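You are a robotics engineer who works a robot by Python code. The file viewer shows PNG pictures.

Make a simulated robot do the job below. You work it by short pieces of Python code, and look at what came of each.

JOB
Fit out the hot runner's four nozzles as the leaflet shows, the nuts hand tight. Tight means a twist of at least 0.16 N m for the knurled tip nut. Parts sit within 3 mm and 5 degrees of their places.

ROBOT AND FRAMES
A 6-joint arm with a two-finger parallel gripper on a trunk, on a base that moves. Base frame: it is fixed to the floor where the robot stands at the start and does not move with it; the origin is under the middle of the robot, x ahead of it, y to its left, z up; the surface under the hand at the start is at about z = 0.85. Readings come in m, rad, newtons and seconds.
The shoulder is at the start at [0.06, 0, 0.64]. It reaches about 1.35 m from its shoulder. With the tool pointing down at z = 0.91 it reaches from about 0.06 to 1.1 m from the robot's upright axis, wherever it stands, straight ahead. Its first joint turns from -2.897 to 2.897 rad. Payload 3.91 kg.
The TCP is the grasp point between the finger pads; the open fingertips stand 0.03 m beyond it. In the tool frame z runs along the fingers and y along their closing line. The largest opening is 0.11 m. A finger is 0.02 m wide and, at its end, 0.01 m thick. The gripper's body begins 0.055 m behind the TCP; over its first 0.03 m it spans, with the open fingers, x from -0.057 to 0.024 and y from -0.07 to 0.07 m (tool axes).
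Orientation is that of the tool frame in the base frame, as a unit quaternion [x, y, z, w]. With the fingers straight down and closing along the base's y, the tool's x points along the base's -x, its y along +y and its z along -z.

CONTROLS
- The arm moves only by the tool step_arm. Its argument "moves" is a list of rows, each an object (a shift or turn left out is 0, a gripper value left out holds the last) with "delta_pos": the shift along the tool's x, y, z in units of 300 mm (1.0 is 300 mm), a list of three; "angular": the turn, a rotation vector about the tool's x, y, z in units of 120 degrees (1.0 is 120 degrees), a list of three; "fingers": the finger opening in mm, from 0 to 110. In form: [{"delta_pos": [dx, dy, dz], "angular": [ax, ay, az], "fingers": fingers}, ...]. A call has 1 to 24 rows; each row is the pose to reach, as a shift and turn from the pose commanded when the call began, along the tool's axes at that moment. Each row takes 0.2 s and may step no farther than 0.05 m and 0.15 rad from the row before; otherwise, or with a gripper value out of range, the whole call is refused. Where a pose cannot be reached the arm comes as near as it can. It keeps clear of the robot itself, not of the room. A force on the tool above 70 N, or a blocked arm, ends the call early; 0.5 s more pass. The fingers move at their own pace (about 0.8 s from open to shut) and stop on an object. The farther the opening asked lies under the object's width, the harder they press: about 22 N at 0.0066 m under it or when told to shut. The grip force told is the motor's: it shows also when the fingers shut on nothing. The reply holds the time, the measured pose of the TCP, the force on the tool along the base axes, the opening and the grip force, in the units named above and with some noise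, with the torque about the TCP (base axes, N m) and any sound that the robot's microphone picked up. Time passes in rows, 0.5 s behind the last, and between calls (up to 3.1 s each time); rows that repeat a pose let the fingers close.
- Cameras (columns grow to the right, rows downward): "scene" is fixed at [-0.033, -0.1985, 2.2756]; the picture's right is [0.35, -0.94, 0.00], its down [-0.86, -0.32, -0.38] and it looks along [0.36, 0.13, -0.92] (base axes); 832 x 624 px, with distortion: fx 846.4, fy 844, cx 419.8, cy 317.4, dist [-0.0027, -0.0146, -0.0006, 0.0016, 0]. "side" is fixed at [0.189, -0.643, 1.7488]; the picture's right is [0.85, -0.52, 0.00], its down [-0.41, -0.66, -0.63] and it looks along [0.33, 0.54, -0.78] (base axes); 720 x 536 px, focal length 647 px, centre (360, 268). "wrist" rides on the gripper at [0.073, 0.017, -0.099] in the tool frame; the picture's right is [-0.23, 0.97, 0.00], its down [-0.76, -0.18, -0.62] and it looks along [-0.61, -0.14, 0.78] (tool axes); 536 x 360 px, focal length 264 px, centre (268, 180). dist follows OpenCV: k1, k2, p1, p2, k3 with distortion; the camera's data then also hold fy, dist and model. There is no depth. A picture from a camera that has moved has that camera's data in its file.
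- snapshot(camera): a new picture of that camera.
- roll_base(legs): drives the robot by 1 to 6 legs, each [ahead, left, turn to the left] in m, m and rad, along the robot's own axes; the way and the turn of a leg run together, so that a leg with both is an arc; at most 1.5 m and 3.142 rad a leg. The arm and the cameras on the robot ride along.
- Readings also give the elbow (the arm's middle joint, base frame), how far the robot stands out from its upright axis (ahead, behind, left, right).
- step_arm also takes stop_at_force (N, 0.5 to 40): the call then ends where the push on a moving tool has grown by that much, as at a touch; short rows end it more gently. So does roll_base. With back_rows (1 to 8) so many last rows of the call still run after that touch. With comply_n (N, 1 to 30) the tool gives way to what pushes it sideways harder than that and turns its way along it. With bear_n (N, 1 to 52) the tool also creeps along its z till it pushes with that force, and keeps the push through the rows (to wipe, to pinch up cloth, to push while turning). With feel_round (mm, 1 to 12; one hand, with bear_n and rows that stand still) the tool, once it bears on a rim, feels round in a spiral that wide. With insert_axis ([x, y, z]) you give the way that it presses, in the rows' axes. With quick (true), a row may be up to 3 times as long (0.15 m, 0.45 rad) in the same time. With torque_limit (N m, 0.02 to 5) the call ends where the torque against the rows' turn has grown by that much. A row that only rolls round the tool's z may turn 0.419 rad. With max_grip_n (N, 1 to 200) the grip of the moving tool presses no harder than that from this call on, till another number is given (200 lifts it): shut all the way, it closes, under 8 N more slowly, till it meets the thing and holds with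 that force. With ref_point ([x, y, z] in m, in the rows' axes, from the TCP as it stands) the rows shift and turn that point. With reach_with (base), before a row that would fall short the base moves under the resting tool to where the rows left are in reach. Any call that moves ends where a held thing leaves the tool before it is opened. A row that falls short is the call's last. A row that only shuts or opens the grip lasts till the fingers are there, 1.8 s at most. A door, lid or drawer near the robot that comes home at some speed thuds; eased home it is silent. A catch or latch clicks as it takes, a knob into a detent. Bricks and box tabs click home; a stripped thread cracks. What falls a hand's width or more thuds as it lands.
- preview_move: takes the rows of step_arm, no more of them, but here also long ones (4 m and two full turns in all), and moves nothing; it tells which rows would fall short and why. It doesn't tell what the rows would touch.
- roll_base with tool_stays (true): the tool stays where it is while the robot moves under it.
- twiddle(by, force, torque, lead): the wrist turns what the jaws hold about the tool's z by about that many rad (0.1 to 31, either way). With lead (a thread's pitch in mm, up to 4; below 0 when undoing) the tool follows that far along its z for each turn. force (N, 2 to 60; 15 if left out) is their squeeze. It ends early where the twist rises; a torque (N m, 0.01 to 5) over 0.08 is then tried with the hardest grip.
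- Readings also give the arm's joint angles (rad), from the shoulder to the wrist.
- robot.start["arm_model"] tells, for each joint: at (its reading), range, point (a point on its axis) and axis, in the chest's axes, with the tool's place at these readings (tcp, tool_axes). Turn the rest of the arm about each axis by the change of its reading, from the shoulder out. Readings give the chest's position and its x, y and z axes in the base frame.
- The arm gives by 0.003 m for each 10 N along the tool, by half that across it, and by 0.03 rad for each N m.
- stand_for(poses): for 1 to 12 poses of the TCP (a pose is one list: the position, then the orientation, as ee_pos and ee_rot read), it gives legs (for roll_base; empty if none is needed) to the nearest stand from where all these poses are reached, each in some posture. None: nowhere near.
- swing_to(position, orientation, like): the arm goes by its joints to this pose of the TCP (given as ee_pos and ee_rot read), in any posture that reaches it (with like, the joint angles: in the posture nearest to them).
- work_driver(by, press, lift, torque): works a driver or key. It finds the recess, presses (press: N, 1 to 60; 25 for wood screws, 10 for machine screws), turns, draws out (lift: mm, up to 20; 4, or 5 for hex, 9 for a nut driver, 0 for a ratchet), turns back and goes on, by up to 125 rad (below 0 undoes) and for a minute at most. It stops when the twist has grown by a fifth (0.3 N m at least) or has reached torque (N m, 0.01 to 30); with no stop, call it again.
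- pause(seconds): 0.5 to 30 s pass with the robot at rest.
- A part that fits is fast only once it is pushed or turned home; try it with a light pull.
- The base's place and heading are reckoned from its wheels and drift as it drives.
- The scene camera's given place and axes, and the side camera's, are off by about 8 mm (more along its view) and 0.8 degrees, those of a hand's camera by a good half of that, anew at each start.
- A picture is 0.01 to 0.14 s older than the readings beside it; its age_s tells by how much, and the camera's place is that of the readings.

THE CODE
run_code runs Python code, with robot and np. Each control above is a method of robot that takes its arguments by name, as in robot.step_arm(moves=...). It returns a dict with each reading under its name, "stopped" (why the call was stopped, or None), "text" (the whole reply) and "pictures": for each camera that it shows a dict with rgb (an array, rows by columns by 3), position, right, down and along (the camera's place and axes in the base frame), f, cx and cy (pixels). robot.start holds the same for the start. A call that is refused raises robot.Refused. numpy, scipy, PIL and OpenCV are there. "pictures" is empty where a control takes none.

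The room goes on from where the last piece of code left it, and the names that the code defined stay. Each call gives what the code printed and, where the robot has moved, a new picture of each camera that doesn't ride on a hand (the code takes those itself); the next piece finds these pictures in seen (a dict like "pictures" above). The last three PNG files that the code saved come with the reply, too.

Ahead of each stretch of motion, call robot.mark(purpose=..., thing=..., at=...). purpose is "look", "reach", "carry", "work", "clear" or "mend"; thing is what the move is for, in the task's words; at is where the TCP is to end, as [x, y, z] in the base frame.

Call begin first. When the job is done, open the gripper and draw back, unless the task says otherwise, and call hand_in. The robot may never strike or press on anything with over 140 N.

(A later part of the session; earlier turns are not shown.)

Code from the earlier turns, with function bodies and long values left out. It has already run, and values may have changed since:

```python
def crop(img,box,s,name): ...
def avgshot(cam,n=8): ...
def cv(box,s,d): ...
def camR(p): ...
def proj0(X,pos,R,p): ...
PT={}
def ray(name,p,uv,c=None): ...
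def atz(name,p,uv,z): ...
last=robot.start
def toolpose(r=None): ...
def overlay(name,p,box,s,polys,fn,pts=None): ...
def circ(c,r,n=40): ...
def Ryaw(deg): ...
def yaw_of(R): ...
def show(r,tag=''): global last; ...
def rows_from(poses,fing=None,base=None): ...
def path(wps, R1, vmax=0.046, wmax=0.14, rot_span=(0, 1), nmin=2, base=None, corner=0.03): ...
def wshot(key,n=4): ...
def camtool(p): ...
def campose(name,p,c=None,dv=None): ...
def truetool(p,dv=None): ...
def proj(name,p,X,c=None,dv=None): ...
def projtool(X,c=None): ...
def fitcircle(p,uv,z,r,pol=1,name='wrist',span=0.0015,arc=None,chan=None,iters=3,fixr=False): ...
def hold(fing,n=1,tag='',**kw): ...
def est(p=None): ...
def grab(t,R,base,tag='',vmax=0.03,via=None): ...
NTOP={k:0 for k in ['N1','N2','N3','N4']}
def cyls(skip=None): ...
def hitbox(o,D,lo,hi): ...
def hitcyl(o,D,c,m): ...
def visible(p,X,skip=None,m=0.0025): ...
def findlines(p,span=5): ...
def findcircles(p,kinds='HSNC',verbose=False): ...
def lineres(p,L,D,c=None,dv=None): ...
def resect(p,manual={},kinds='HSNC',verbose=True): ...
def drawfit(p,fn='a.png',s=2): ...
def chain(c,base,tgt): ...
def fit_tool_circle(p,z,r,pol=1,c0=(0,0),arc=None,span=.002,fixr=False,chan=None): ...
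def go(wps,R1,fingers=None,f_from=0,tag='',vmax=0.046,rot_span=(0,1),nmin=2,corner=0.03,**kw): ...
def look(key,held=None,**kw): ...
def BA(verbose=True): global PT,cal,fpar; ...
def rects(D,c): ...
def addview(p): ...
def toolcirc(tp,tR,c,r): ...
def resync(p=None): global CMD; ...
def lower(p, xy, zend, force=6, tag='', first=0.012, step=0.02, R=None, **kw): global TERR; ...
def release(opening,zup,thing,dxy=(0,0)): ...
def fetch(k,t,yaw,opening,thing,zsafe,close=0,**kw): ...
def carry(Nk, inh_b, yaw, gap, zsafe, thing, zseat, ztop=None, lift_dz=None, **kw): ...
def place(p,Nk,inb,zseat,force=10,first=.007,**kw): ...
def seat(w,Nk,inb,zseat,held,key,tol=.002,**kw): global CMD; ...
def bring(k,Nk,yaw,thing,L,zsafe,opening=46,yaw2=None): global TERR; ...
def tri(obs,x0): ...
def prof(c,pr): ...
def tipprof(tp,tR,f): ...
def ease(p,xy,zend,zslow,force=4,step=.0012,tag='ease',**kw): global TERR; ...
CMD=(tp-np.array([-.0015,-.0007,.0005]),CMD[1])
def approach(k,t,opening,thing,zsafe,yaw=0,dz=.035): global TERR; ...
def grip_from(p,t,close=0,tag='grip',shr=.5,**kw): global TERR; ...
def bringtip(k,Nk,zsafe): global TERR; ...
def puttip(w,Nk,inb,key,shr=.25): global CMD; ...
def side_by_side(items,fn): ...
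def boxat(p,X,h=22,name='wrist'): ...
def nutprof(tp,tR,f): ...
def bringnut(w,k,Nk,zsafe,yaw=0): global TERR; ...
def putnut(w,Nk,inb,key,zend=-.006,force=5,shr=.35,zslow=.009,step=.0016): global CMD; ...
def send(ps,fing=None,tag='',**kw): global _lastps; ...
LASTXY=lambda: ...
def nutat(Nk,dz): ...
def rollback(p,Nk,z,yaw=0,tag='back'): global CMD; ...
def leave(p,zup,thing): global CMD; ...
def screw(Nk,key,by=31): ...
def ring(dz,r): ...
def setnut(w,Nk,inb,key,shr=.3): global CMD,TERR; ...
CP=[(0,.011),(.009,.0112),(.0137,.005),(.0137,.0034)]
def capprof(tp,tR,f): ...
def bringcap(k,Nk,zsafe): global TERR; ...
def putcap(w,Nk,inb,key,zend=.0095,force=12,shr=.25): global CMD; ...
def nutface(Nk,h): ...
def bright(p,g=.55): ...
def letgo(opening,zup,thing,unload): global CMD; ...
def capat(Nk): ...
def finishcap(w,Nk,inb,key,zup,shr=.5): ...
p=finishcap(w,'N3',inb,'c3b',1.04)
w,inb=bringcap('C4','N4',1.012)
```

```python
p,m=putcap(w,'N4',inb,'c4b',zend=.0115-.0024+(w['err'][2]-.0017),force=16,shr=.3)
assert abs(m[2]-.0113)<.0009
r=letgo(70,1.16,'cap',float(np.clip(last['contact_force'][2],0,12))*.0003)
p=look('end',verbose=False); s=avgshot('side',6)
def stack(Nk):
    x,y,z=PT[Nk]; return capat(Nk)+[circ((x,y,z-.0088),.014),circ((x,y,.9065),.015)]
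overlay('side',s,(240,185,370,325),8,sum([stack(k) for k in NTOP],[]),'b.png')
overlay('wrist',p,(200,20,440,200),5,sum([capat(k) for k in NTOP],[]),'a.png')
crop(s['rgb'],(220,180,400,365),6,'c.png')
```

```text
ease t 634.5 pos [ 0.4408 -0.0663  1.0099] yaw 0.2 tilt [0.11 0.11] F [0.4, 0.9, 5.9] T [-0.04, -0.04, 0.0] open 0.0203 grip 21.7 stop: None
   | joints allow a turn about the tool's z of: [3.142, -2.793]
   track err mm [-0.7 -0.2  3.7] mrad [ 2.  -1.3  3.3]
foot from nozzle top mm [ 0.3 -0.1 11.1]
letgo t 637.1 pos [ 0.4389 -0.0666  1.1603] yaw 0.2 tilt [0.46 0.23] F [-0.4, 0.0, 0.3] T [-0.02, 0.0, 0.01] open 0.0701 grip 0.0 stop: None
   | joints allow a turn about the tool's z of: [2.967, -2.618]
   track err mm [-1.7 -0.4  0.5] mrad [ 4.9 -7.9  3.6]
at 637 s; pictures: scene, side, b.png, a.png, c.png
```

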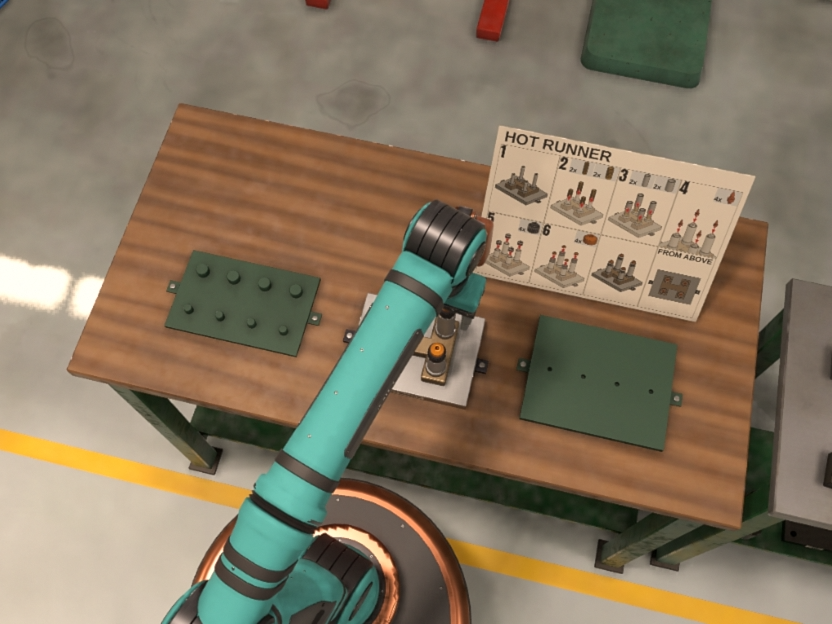

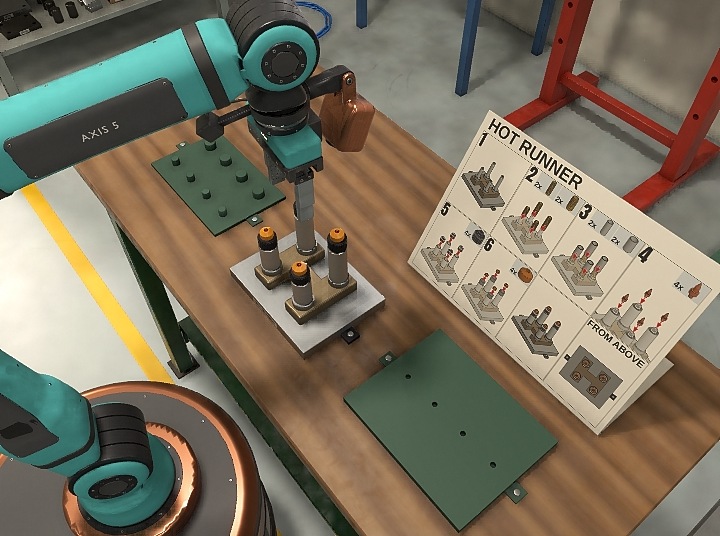

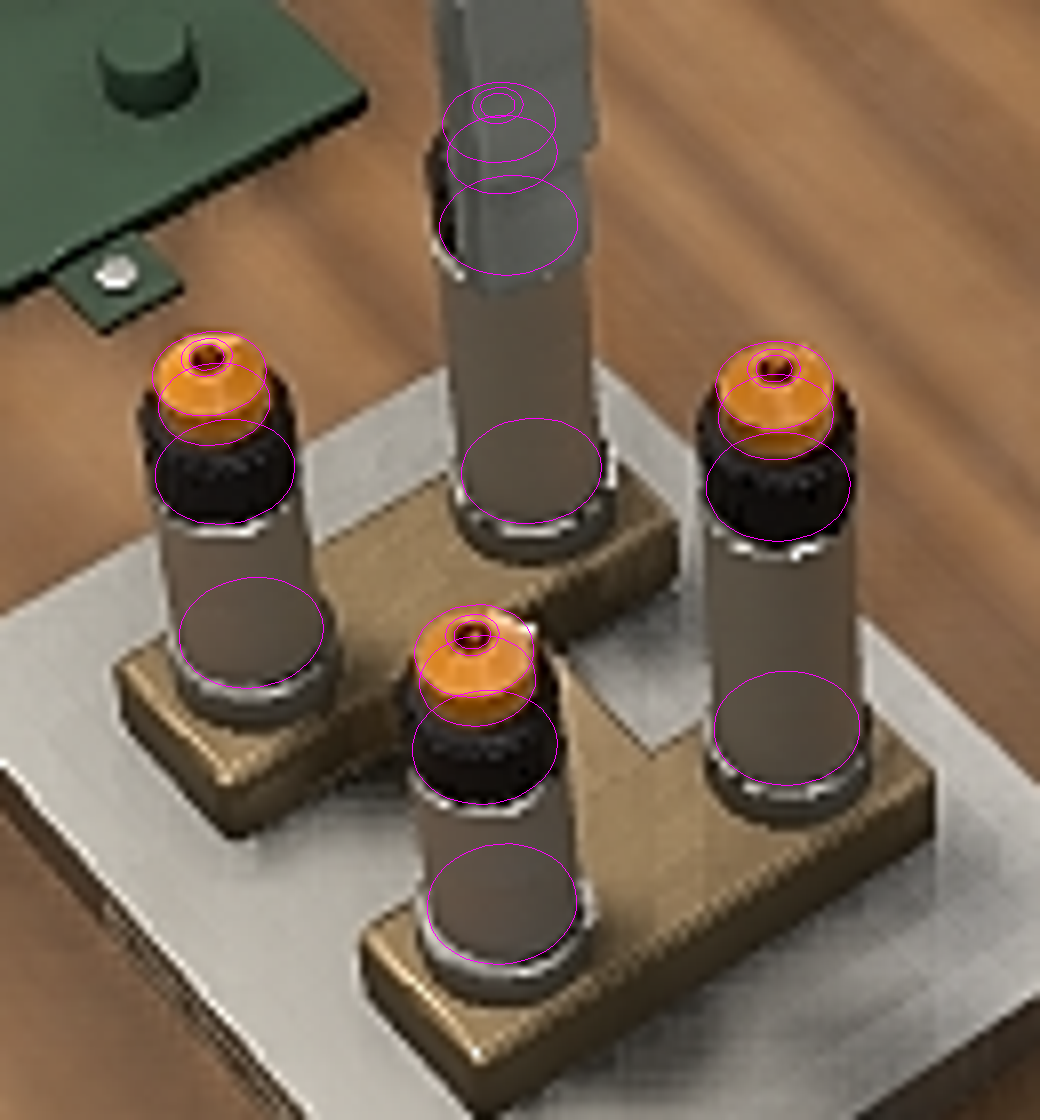

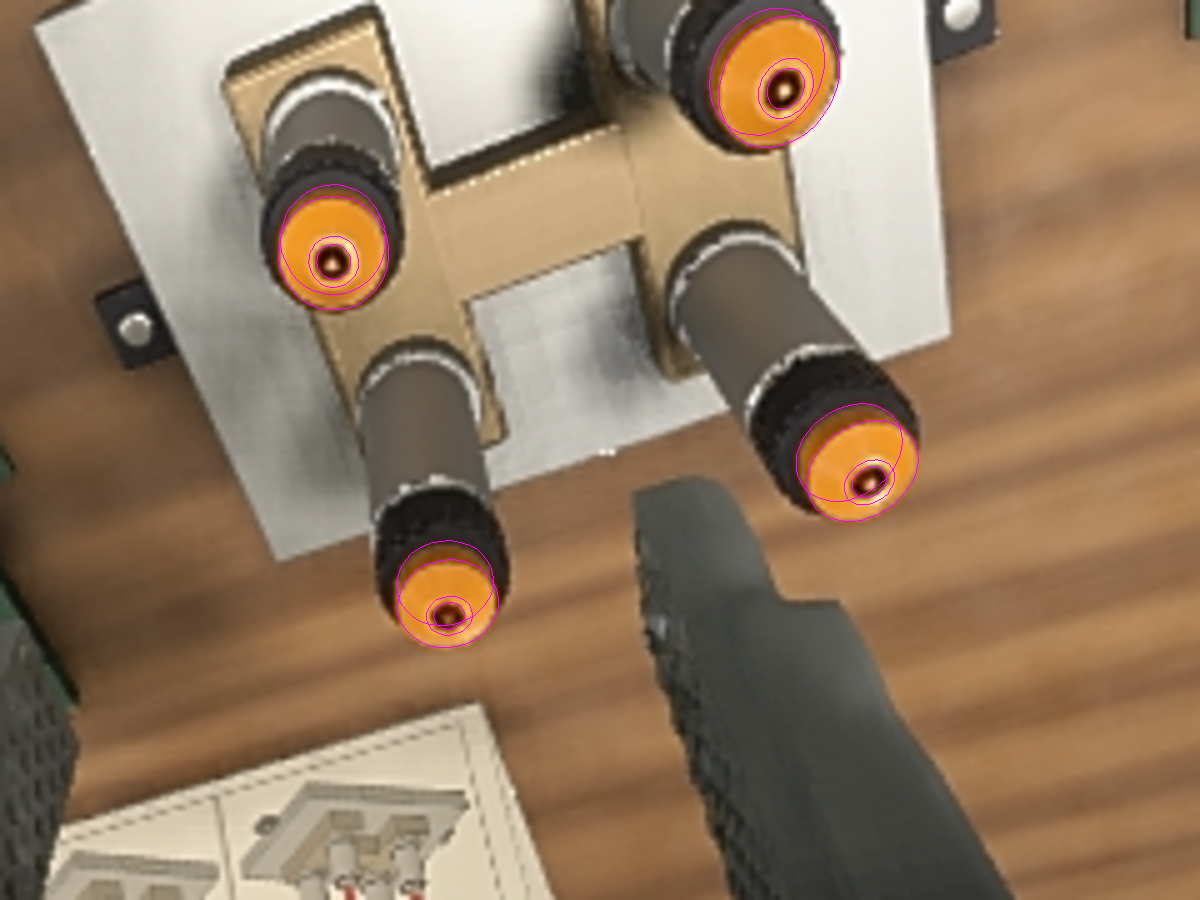

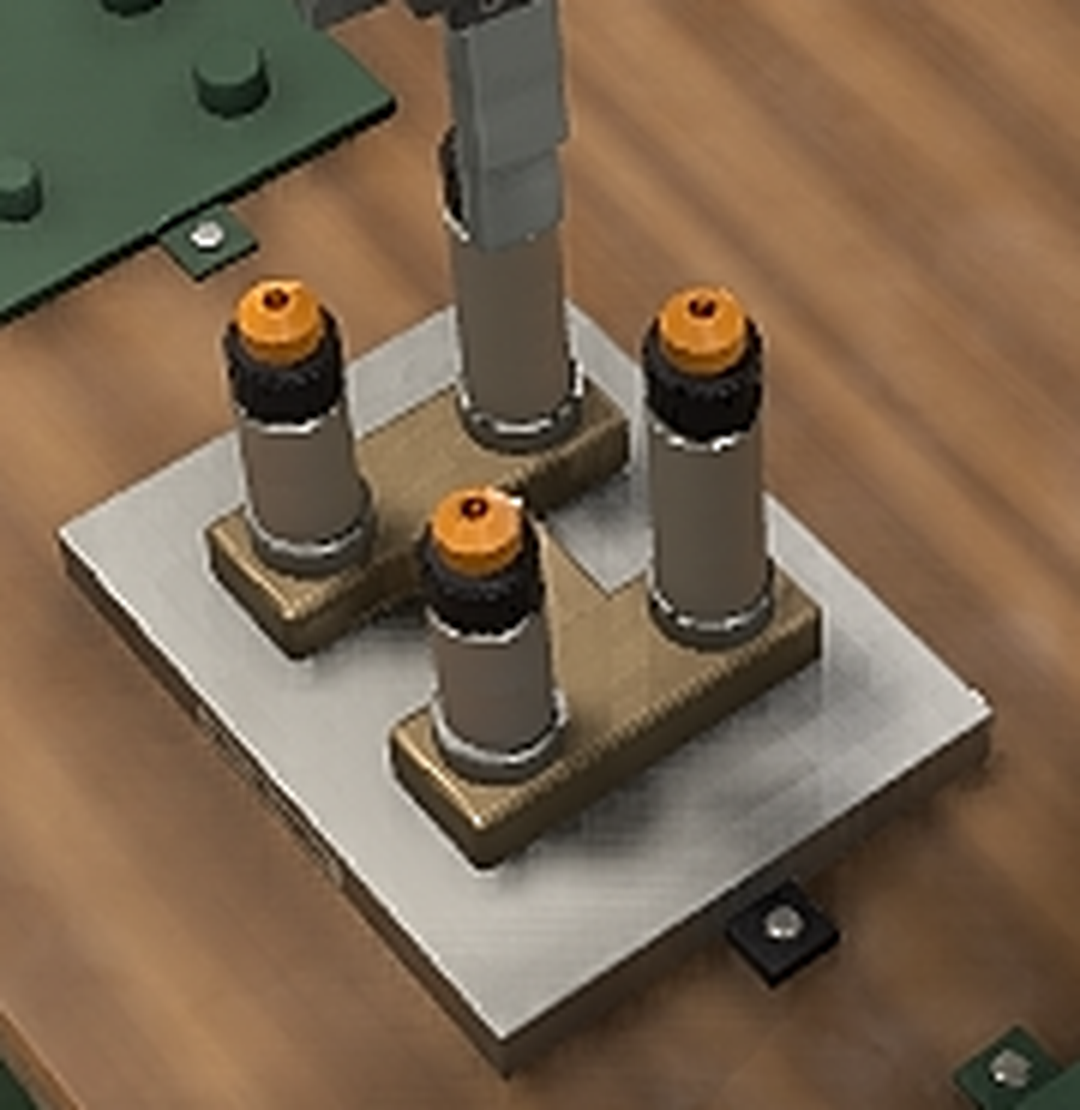

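Request:
hand_in()

```text
Handed in.
```

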